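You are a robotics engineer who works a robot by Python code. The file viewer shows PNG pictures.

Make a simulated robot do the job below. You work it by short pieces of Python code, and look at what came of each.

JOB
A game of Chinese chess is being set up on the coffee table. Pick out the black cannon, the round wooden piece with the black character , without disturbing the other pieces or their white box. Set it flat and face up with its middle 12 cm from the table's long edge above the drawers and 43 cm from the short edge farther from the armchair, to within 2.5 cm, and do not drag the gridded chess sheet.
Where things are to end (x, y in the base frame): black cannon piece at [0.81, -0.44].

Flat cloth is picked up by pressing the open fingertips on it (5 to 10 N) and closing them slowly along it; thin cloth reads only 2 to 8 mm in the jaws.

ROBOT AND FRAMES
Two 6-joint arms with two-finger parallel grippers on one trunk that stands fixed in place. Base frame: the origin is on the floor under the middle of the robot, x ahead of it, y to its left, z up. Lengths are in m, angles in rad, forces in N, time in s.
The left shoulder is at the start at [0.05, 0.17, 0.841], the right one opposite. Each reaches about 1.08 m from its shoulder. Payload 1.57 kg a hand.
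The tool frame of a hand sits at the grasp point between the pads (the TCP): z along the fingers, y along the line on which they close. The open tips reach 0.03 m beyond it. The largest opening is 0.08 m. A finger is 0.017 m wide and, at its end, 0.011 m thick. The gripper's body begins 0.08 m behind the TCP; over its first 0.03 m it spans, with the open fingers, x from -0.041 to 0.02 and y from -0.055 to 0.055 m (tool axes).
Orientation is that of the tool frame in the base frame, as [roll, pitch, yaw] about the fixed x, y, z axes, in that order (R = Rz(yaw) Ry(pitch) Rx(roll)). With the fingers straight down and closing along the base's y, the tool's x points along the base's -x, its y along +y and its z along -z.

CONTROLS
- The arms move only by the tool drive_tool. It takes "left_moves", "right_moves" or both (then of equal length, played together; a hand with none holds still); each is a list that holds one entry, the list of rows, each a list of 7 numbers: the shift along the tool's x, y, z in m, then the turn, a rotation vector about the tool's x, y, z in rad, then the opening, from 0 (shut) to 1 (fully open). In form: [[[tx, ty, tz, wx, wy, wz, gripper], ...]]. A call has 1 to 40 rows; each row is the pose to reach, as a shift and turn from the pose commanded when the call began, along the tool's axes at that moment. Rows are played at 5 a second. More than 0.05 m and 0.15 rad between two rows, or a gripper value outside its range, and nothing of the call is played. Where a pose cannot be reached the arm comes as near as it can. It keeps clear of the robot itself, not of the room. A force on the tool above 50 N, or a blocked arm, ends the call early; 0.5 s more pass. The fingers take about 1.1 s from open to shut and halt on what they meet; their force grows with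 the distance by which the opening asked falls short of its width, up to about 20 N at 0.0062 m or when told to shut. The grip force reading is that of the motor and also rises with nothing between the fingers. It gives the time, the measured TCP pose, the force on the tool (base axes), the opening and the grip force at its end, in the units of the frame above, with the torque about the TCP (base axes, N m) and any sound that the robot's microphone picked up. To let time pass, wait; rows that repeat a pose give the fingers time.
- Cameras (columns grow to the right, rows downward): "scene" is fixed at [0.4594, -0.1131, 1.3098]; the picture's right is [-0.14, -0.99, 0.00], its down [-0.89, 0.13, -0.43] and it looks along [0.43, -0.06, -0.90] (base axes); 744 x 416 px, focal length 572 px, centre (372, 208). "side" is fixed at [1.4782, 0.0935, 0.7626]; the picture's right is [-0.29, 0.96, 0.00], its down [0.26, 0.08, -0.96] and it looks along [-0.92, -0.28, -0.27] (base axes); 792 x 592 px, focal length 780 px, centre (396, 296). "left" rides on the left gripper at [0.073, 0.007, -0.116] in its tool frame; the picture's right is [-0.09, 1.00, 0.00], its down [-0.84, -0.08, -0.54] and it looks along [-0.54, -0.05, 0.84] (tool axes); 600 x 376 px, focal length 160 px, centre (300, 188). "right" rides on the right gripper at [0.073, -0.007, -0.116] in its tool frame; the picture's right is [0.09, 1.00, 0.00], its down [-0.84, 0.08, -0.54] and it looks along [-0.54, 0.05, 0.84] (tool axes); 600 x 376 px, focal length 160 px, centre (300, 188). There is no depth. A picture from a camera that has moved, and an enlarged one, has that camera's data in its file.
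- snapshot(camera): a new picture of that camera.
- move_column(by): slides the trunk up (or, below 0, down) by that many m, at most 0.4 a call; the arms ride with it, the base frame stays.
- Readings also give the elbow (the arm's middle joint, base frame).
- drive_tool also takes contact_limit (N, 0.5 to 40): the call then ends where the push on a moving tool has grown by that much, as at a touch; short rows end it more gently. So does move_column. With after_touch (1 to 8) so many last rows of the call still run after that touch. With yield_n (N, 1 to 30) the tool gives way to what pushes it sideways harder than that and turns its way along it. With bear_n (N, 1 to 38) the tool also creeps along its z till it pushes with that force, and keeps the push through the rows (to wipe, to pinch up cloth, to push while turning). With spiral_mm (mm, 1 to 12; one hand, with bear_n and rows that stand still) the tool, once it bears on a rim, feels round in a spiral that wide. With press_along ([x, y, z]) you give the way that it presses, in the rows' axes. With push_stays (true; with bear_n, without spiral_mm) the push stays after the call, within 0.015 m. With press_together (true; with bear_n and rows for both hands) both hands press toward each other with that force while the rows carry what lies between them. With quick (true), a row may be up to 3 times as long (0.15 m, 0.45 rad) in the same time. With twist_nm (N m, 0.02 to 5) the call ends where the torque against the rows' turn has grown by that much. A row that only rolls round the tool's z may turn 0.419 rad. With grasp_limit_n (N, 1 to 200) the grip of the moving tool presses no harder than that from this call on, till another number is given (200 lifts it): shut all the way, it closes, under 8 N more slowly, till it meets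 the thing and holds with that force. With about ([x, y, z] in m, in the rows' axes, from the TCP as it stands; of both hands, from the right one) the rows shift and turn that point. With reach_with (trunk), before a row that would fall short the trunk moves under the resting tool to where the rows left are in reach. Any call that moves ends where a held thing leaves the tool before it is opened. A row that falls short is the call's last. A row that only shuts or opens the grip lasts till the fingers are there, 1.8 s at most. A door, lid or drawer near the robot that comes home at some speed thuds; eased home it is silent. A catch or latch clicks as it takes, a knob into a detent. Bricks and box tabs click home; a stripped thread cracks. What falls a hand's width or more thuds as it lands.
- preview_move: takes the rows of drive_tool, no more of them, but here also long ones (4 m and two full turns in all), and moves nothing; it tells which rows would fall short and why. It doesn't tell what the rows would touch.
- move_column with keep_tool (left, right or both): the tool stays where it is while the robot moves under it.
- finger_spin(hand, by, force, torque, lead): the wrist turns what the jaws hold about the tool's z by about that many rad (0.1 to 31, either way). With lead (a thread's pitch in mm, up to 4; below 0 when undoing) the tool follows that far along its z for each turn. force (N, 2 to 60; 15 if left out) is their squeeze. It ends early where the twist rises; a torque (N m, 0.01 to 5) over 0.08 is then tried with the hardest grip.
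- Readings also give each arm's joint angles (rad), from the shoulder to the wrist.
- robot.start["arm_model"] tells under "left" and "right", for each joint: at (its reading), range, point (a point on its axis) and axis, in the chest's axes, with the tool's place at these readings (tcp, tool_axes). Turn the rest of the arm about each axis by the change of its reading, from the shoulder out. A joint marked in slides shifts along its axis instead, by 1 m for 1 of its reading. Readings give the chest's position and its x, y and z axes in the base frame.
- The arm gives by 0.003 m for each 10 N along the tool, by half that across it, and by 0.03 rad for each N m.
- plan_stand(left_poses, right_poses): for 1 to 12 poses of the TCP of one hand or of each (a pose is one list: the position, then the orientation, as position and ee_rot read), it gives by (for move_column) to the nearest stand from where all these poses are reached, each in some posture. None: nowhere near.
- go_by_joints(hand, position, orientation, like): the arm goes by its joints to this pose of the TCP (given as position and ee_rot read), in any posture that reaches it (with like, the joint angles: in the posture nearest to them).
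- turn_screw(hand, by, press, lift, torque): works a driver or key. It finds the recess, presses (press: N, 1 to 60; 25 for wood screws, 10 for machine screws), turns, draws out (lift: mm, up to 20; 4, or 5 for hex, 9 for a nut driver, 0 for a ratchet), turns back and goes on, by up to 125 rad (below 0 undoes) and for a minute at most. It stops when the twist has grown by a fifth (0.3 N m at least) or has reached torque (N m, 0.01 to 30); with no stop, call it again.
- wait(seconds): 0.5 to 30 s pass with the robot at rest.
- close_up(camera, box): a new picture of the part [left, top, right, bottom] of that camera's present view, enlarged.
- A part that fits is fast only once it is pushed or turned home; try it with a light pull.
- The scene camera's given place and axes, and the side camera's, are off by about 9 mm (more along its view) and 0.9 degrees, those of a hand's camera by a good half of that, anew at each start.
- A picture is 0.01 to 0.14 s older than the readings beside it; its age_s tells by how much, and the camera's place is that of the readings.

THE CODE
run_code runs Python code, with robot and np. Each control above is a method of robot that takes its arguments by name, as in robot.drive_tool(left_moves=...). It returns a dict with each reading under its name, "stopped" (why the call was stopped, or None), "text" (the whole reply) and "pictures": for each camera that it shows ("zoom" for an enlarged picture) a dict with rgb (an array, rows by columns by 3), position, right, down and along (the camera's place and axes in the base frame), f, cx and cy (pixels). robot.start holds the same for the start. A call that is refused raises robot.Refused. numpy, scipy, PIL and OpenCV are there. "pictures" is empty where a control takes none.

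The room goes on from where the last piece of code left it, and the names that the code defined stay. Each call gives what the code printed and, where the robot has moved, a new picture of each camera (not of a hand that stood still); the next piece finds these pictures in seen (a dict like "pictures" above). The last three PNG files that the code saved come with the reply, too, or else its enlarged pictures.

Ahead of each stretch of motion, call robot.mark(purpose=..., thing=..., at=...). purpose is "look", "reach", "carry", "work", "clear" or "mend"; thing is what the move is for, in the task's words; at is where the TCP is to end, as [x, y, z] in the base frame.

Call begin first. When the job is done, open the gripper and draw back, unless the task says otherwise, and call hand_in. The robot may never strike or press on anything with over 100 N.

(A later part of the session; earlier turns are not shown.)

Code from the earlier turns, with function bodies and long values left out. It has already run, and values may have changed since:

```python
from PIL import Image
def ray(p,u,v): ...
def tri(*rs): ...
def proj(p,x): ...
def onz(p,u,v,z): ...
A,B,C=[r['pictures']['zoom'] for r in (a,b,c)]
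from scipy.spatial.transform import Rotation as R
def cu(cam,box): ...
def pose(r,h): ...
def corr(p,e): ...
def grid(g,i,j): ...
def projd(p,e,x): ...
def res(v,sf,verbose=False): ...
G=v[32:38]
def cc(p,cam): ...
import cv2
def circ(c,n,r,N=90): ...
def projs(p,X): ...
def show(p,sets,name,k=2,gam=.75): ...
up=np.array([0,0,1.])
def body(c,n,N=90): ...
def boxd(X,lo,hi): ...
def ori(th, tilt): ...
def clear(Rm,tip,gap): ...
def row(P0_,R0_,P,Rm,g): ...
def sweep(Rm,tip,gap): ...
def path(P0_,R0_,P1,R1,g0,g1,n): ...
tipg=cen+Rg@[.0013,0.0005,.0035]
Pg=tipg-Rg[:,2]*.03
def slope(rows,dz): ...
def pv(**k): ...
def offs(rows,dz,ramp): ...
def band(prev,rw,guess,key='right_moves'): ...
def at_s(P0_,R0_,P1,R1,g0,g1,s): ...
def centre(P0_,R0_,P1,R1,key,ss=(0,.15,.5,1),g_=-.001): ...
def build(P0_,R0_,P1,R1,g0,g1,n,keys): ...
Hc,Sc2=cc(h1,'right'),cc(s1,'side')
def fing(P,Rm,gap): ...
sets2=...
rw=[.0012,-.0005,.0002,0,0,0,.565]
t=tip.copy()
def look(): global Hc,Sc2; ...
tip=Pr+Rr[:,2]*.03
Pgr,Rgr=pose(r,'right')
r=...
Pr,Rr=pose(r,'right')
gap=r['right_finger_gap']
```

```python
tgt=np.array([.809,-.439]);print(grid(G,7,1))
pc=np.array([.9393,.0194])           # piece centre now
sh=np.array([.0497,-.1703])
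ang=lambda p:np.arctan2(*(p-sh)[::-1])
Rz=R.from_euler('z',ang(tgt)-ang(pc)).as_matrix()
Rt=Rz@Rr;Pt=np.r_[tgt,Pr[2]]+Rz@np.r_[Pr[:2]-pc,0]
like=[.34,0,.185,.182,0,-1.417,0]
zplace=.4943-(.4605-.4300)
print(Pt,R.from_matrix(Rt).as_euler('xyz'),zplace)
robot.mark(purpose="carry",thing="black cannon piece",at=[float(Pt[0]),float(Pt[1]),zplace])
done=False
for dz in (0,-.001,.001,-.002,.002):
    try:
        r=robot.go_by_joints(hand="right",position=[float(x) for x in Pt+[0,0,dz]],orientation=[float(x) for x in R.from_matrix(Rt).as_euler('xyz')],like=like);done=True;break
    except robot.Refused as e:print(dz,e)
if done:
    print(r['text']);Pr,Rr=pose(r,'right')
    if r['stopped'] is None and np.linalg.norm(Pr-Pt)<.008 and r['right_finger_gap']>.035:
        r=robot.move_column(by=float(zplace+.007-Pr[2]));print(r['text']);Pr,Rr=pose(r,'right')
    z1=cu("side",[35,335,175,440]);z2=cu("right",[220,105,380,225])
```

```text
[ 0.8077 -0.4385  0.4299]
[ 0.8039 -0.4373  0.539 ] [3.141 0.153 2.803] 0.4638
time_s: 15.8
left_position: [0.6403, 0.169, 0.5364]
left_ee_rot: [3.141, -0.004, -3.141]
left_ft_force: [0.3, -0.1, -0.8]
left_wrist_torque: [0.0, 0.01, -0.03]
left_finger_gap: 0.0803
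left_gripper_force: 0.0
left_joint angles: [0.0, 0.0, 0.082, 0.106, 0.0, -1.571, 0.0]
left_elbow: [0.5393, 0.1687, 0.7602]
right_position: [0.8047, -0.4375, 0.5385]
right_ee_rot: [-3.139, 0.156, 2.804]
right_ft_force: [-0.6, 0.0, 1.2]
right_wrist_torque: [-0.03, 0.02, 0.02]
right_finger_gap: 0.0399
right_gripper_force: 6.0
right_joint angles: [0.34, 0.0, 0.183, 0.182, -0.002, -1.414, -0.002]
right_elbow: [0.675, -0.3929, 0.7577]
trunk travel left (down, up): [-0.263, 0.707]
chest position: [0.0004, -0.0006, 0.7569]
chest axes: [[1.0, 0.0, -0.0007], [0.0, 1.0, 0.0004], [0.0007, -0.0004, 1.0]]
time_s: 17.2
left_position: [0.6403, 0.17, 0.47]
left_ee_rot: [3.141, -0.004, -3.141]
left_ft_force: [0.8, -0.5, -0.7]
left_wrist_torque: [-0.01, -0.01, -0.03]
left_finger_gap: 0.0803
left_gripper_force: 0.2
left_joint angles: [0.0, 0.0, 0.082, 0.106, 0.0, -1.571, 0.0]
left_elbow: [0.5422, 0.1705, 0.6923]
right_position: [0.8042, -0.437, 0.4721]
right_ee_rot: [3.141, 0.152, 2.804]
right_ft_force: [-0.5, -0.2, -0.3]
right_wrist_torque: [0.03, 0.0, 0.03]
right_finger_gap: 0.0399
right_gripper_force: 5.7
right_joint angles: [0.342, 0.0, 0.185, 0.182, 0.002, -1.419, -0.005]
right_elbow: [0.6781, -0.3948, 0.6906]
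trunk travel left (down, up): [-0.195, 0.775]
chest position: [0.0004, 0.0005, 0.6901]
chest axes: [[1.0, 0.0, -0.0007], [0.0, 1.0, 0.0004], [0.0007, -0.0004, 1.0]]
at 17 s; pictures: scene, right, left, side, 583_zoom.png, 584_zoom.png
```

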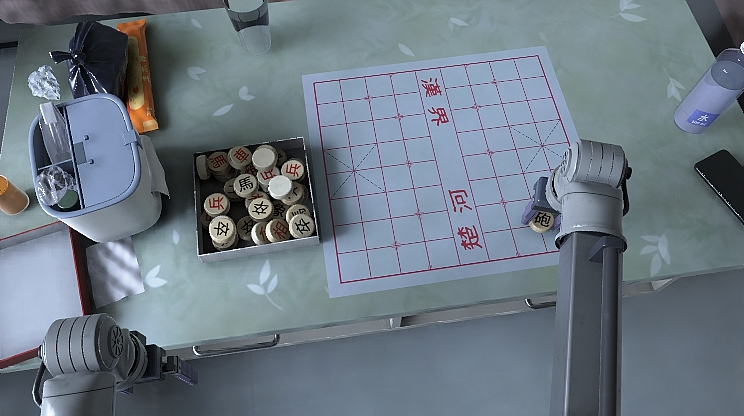

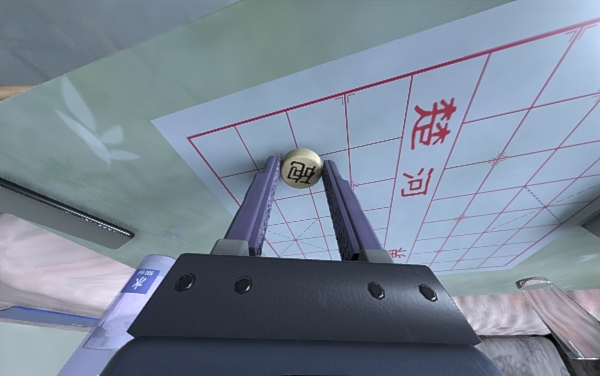

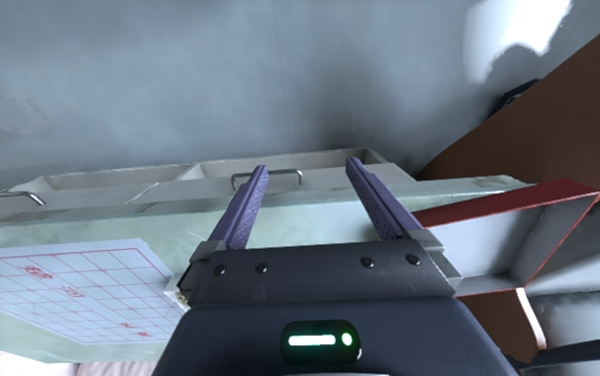

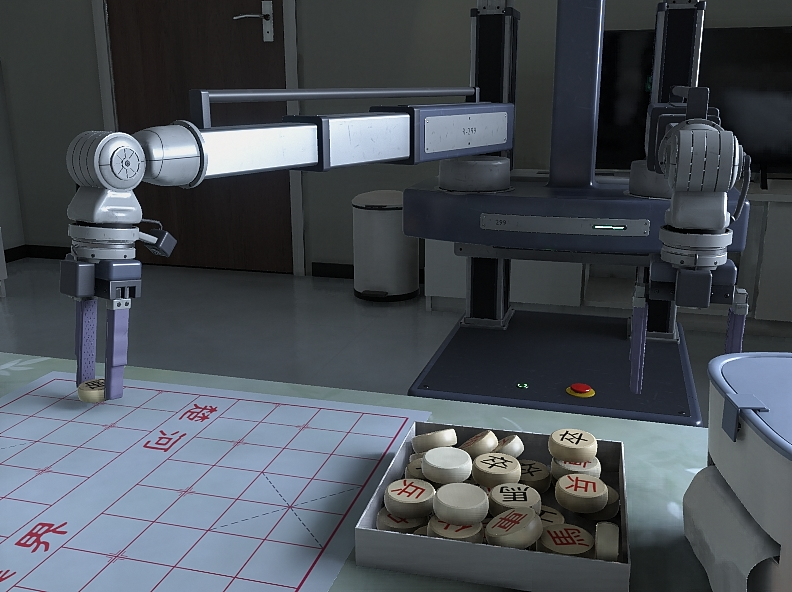

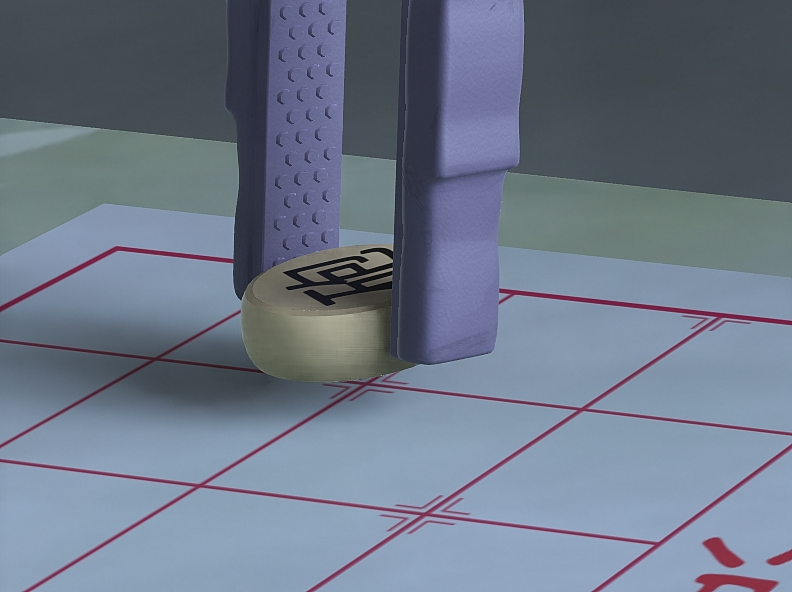

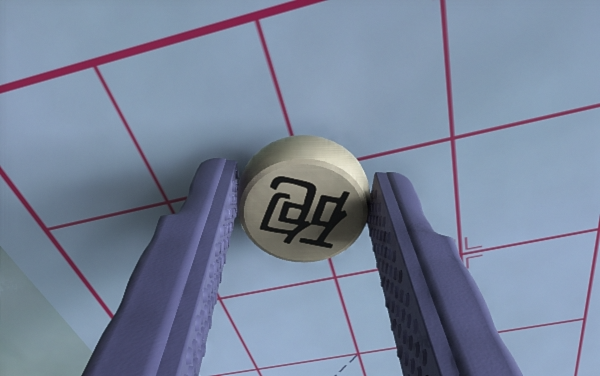

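```python
robot.mark(purpose="carry",thing="black cannon piece",at=[float(Pt[0]),float(Pt[1]),zplace])
r=robot.move_column(by=-.0085,contact_limit=3);print(r['text']);Pr,Rr=pose(r,'right')
z1=cu("side",[35,335,175,440]);z2=cu("right",[220,105,380,225])
```

```text
time_s: 18.5
left_position: [0.6396, 0.1702, 0.4608]
left_ee_rot: [3.141, -0.004, -3.141]
left_ft_force: [-0.1, -0.4, 0.8]
left_wrist_torque: [0.02, -0.01, -0.01]
left_finger_gap: 0.0803
left_gripper_force: 0.2
left_joint angles: [0.0, 0.0, 0.082, 0.106, 0.0, -1.571, 0.0]
left_elbow: [0.5393, 0.1689, 0.6826]
right_position: [0.8053, -0.4375, 0.4644]
right_ee_rot: [3.14, 0.149, 2.805]
right_ft_force: [-0.4, 0.9, 1.6]
right_wrist_torque: [-0.02, -0.01, -0.03]
right_finger_gap: 0.0399
right_gripper_force: 6.2
right_joint angles: [0.34, 0.0, 0.185, 0.183, 0.002, -1.422, -0.005]
right_elbow: [0.6811, -0.3923, 0.6824]
trunk travel left (down, up): [-0.187, 0.783]
chest position: [0.001, -0.0001, 0.6827]
chest axes: [[1.0, 0.0, -0.0006], [0.0, 1.0, 0.0003], [0.0006, -0.0003, 1.0]]
at 19 s; pictures: scene, right, left, side, 587_zoom.png, 588_zoom.png
```

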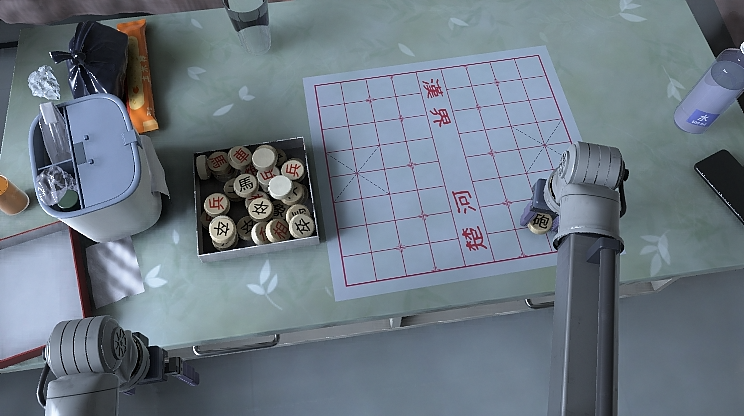

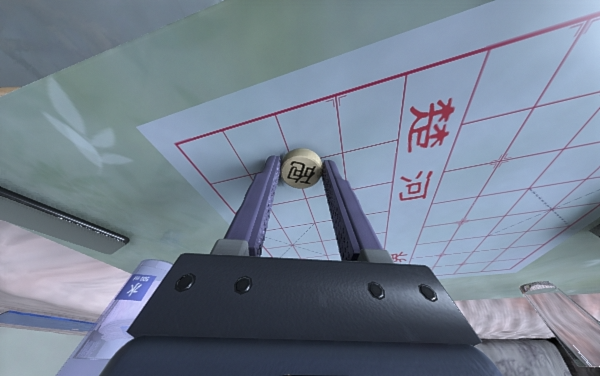

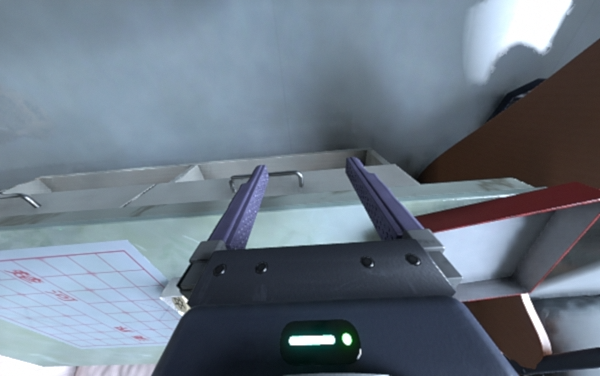

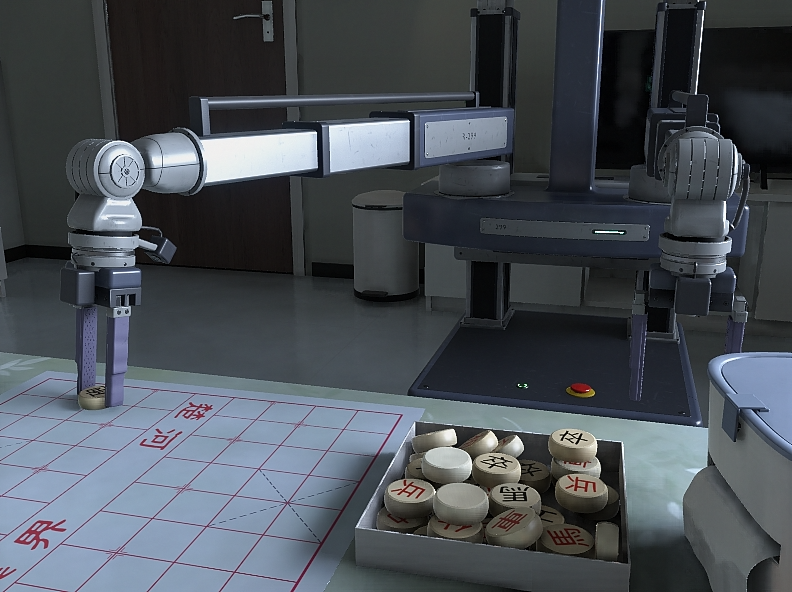

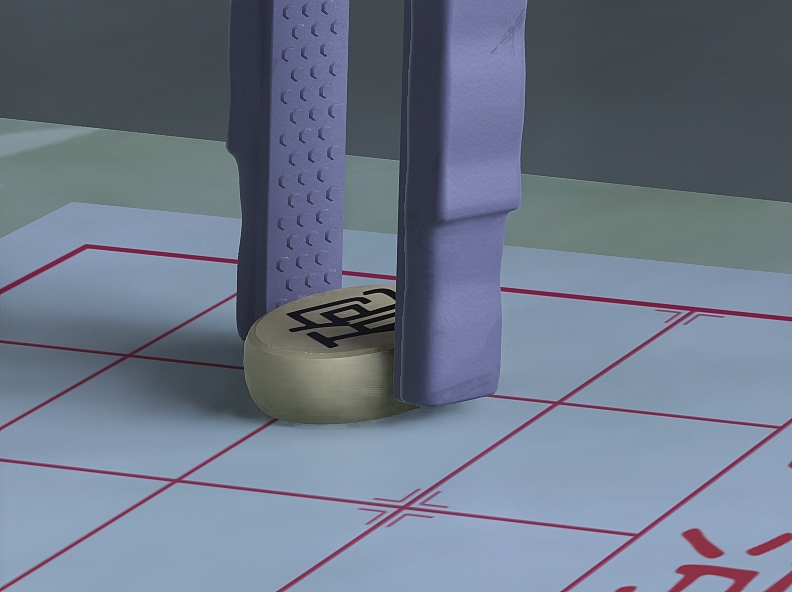

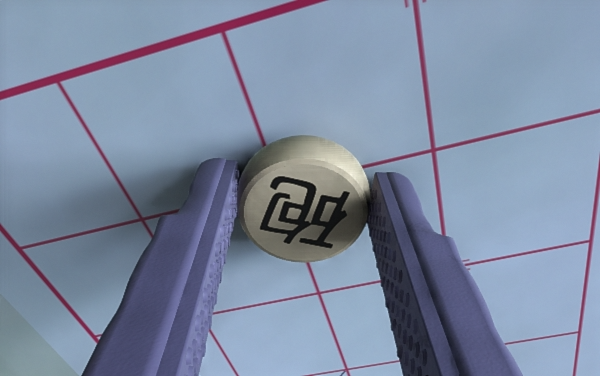

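```python
robot.mark(purpose="clear",thing="black cannon piece",at=[float(Pt[0]),float(Pt[1]),.585])
r=robot.drive_tool(right_moves=[[[0,0,0,0,0,0,.8]]]);print(r['text'])
if r['right_finger_gap']>.05:
    r=robot.move_column(by=.12);print(r['text'])
Pr,Rr=pose(r,'right')
z1=cu("side",[35,335,175,440]);z2=cu("scene",[478,195,602,265]);z3=cu("scene",[240,35,720,305])
```

```text
time_s: 19.5
left_position: [0.6398, 0.1706, 0.4607]
left_ee_rot: [3.141, -0.004, -3.141]
left_ft_force: [-0.4, -1.0, -0.3]
left_mean force: [-0.01, 0.09, -0.26]
left_wrist_torque: [0.0, 0.01, 0.05]
left_finger_gap: 0.0803
left_gripper_force: 0.1
left_joint angles: [0.0, 0.0, 0.082, 0.106, 0.0, -1.571, 0.0]
left_elbow: [0.5393, 0.1689, 0.6826]
right_position: [0.8049, -0.4376, 0.4642]
right_ee_rot: [3.14, 0.148, 2.805]
right_ft_force: [0.6, 0.0, 0.0]
right_mean force: [0.05, 0.07, 0.27]
right_wrist_torque: [-0.02, -0.02, 0.01]
right_finger_gap: 0.0636
right_gripper_force: 0.0
right_joint angles: [0.342, 0.0, 0.185, 0.183, 0.002, -1.422, -0.005]
right_elbow: [0.6811, -0.3923, 0.6824]
right joints allow a turn about the tool's z of: [2.967, -2.967]
trunk travel left (down, up): [-0.187, 0.783]
chest position: [0.0011, -0.0001, 0.6827]
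chest axes: [[1.0, 0.0, -0.0007], [0.0, 1.0, 0.0004], [0.0007, -0.0004, 1.0]]
time_s: 21.4
left_position: [0.6394, 0.1698, 0.5819]
left_ee_rot: [3.141, -0.004, -3.141]
left_ft_force: [-0.1, -0.1, -0.2]
left_wrist_torque: [-0.03, 0.01, -0.03]
left_finger_gap: 0.0803
left_gripper_force: 0.1
left_joint angles: [-0.002, 0.0, 0.082, 0.106, 0.0, -1.571, 0.002]
left_elbow: [0.5375, 0.1715, 0.8024]
right_position: [0.8042, -0.4368, 0.584]
right_ee_rot: [3.139, 0.151, 2.805]
right_ft_force: [-0.9, -0.5, -0.5]
right_wrist_torque: [0.04, -0.02, -0.01]
right_finger_gap: 0.0636
right_gripper_force: 0.0
right_joint angles: [0.34, 0.0, 0.185, 0.182, 0.002, -1.419, -0.003]
right_elbow: [0.6745, -0.3898, 0.8024]
trunk travel left (down, up): [-0.307, 0.663]
chest position: [0.0007, 0.0007, 0.8016]
chest axes: [[1.0, 0.0, -0.0007], [0.0, 1.0, 0.0004], [0.0007, -0.0004, 1.0]]
at 21 s; pictures: scene, right, left, side, 592_zoom.png, 593_zoom.png, 594_zoom.png
```

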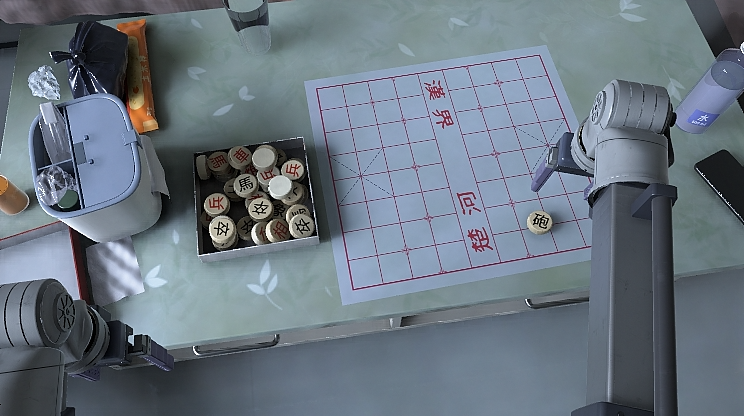

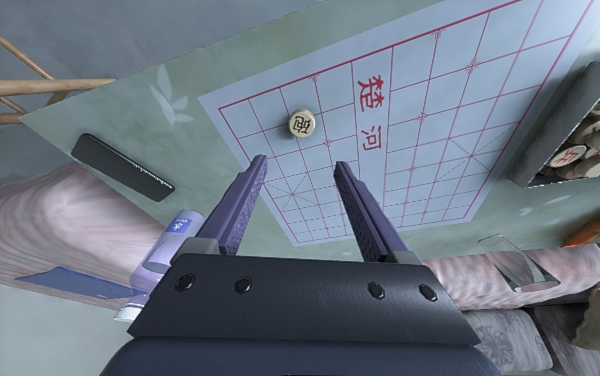

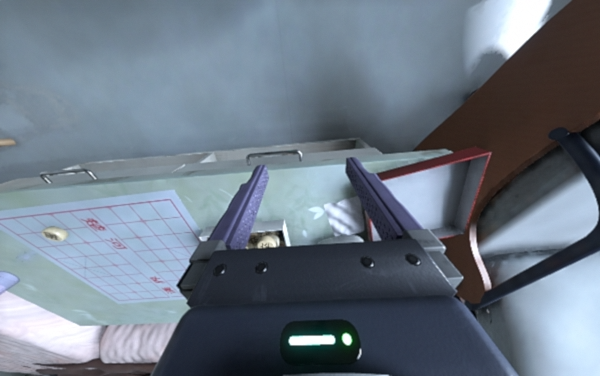

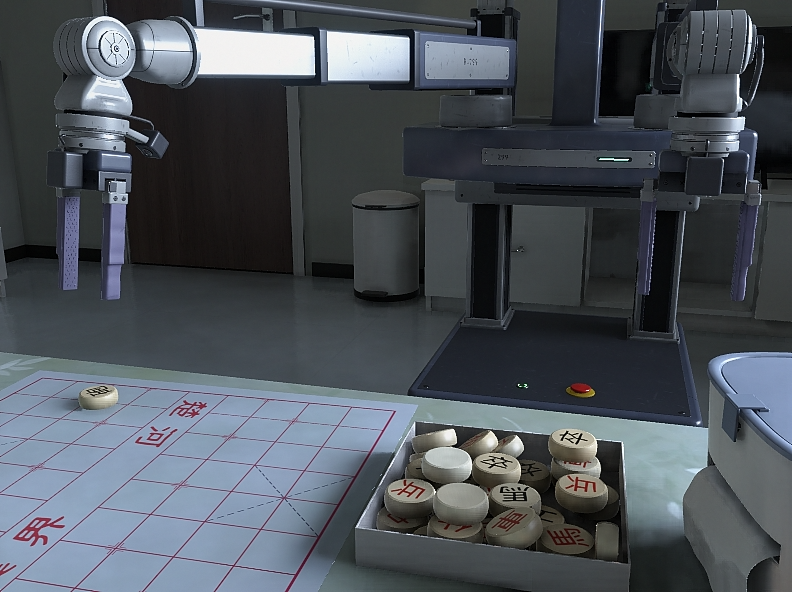

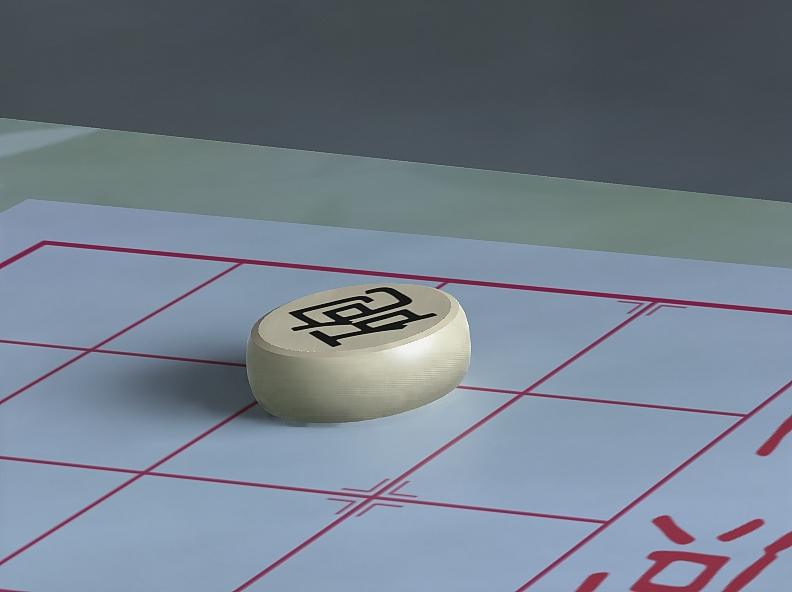

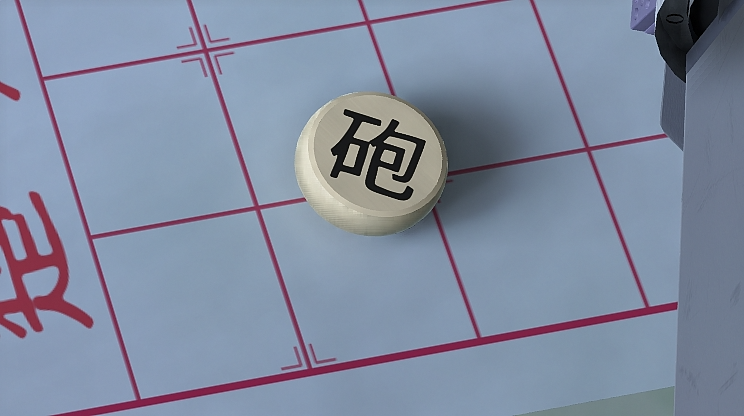

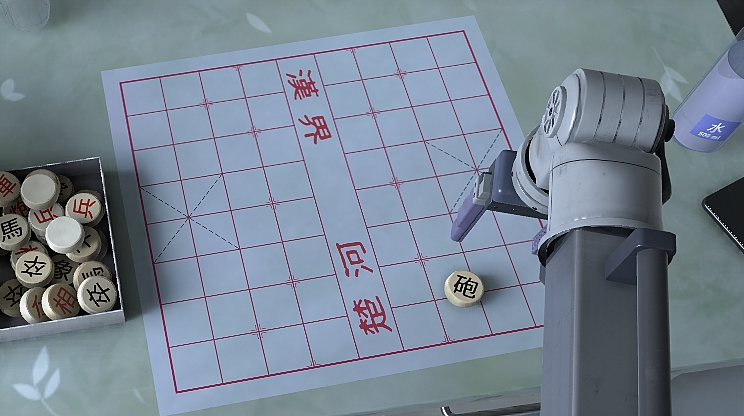

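```python
q=robot.close_up(camera="side",box=[35,335,175,440]);print(q['text'])
z4=q['pictures']['zoom'];z5=cu("scene",[240,35,720,305])
Z1,Z2=cc(z1,'side'),cc(z2,'scene')
ctr,e=tri(ray(Z1,355,318),ray(Z2,378,152));print(ctr,e)
for ij,uv in {(0,0):(176,391),(0,8):(120,83),(9,8):(464,31),(1,4):(188,217),(8,4):(476,169),(3,4):(272,204),(6,4):(396,183)}.items():
    print(ij,onz(cc(z3,'scene'),*uv,G[2])-grid(G,*ij))
show(cc(z4,'side'),[(circ(ctr,up,.0175),(0,255,0)),(circ(ctr-[0,0,.0138],up,.0186),(255,255,0))],'o1.png')
Image.fromarray(z5['rgb']).save('o2.png')
```

```text
5.64 times; it has an f, cx and cy of its own
[ 0.8096 -0.438   0.4444] [1.778137714049454e-05, 1.778137714065132e-05]
(0, 0) [-0.0128 -0.0176  0.    ]
(0, 8) [-0.0134 -0.0035  0.    ]
(9, 8) [ 0.0016 -0.0039  0.    ]
(1, 4) [-0.0116 -0.0103  0.    ]
(8, 4) [ 0.0008 -0.0096  0.    ]
(3, 4) [-0.0094 -0.01    0.    ]
(6, 4) [-0.0036 -0.0104  0.    ]
at 21 s; pictures: o1.png, o2.png
```

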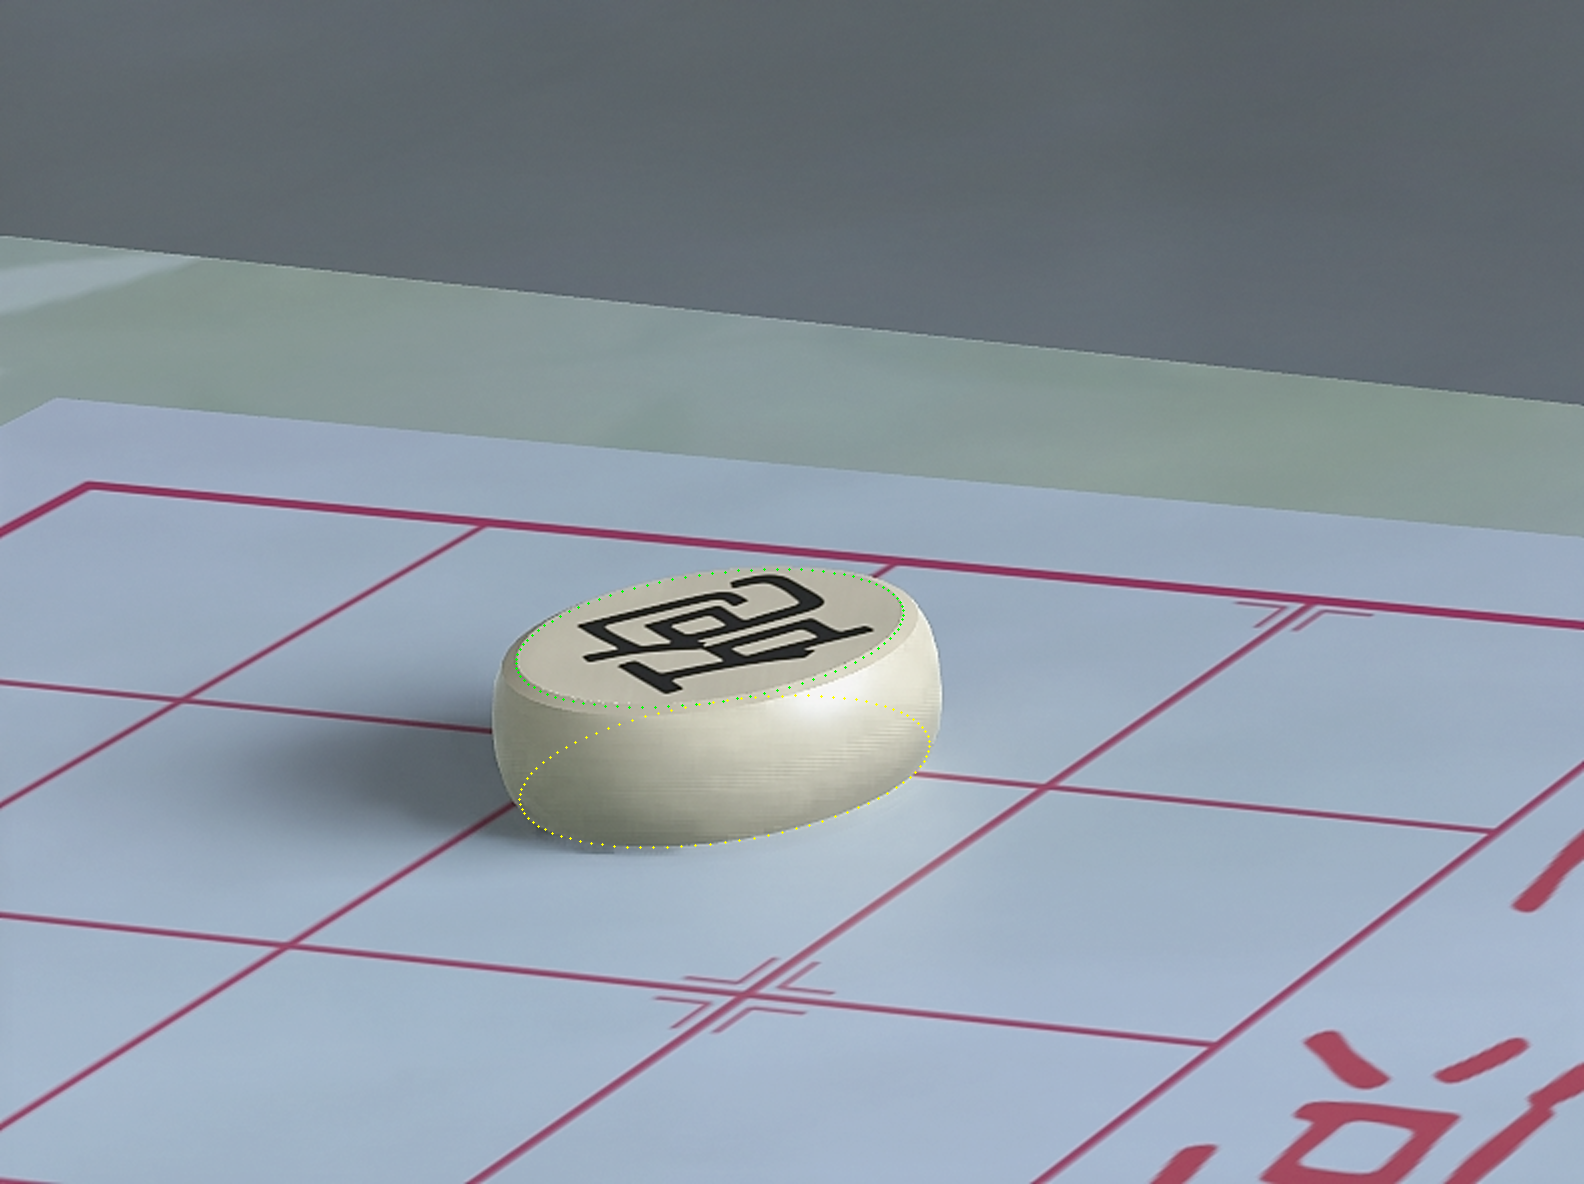

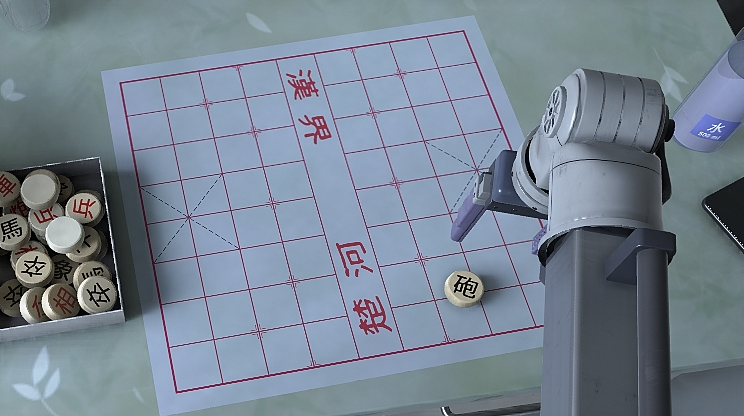

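```python
robot.wait(seconds=1.0)
z6=cu("side",[35,335,175,440]);z7=cu("scene",[180,125,340,275])
gr=lambda p:cv2.cvtColor(p['rgb'],cv2.COLOR_RGB2GRAY).astype(np.float32)
print('sheet shift px',cv2.phaseCorrelate(gr(z1)[430:],gr(z6)[430:]),'box shift px',cv2.phaseCorrelate(gr(A)[30:385,180:500].copy(),gr(z7)[30:385,180:500].copy()))
Rc=cc(robot.snapshot(camera='right')['pictures']['right'],'right');print('table corner',onz(Rc,19,119,.43))
Image.fromarray(np.hstack([A['rgb'][:,150:570],z7['rgb'][:,150:570]])).save('o1.png');Image.fromarray(z6['rgb']).save('o2.png')
```

```text
sheet shift px ((0.01433740628618807, -0.004587534271379923), 1.0130171090585214) box shift px ((0.02163423138796361, 0.011894507995748427), 0.84560795267423)
table corner [ 0.698 -0.864  0.43 ]
at 22 s; pictures: scene, side, o1.png, o2.png
```

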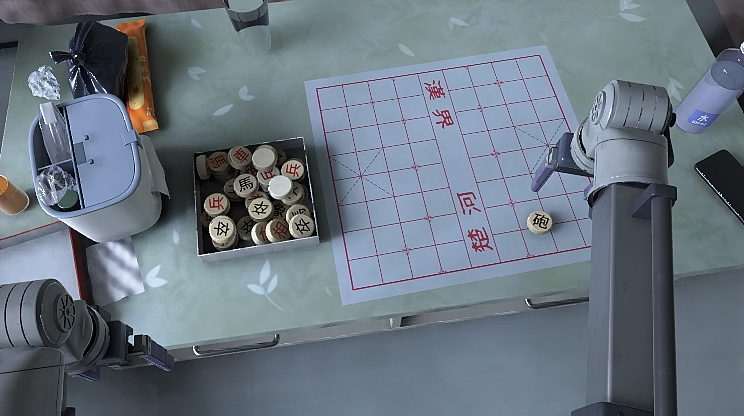

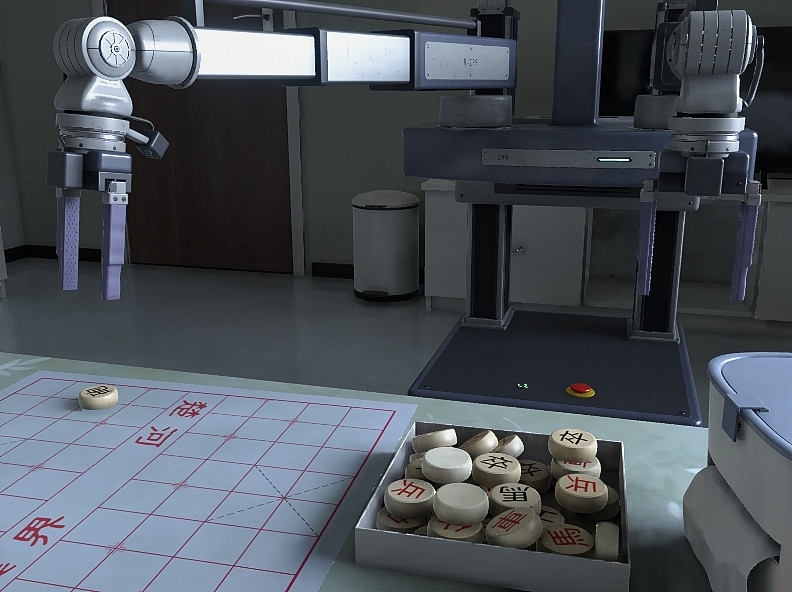

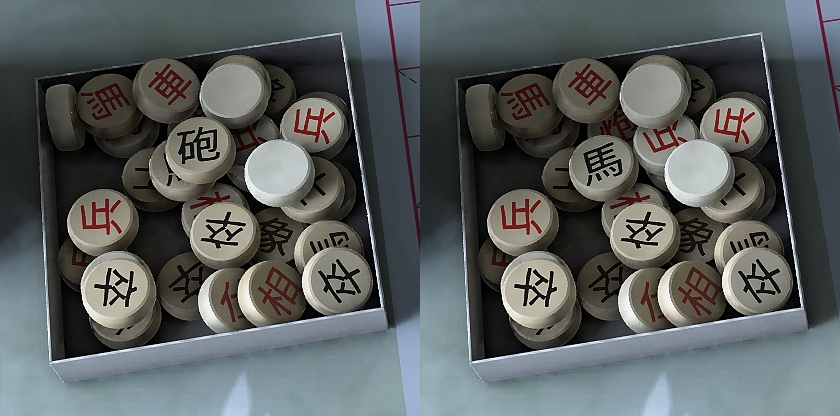

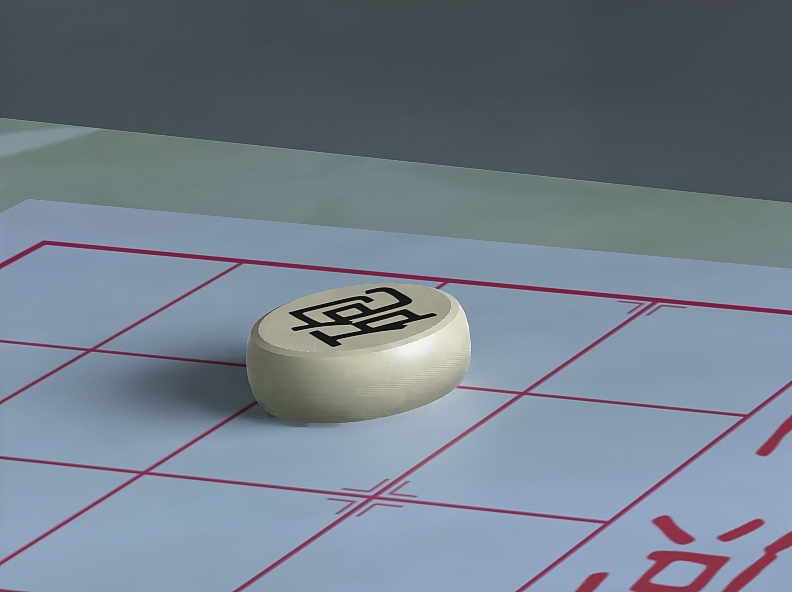

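Request:
hand_in()

```text
Handed in.
```

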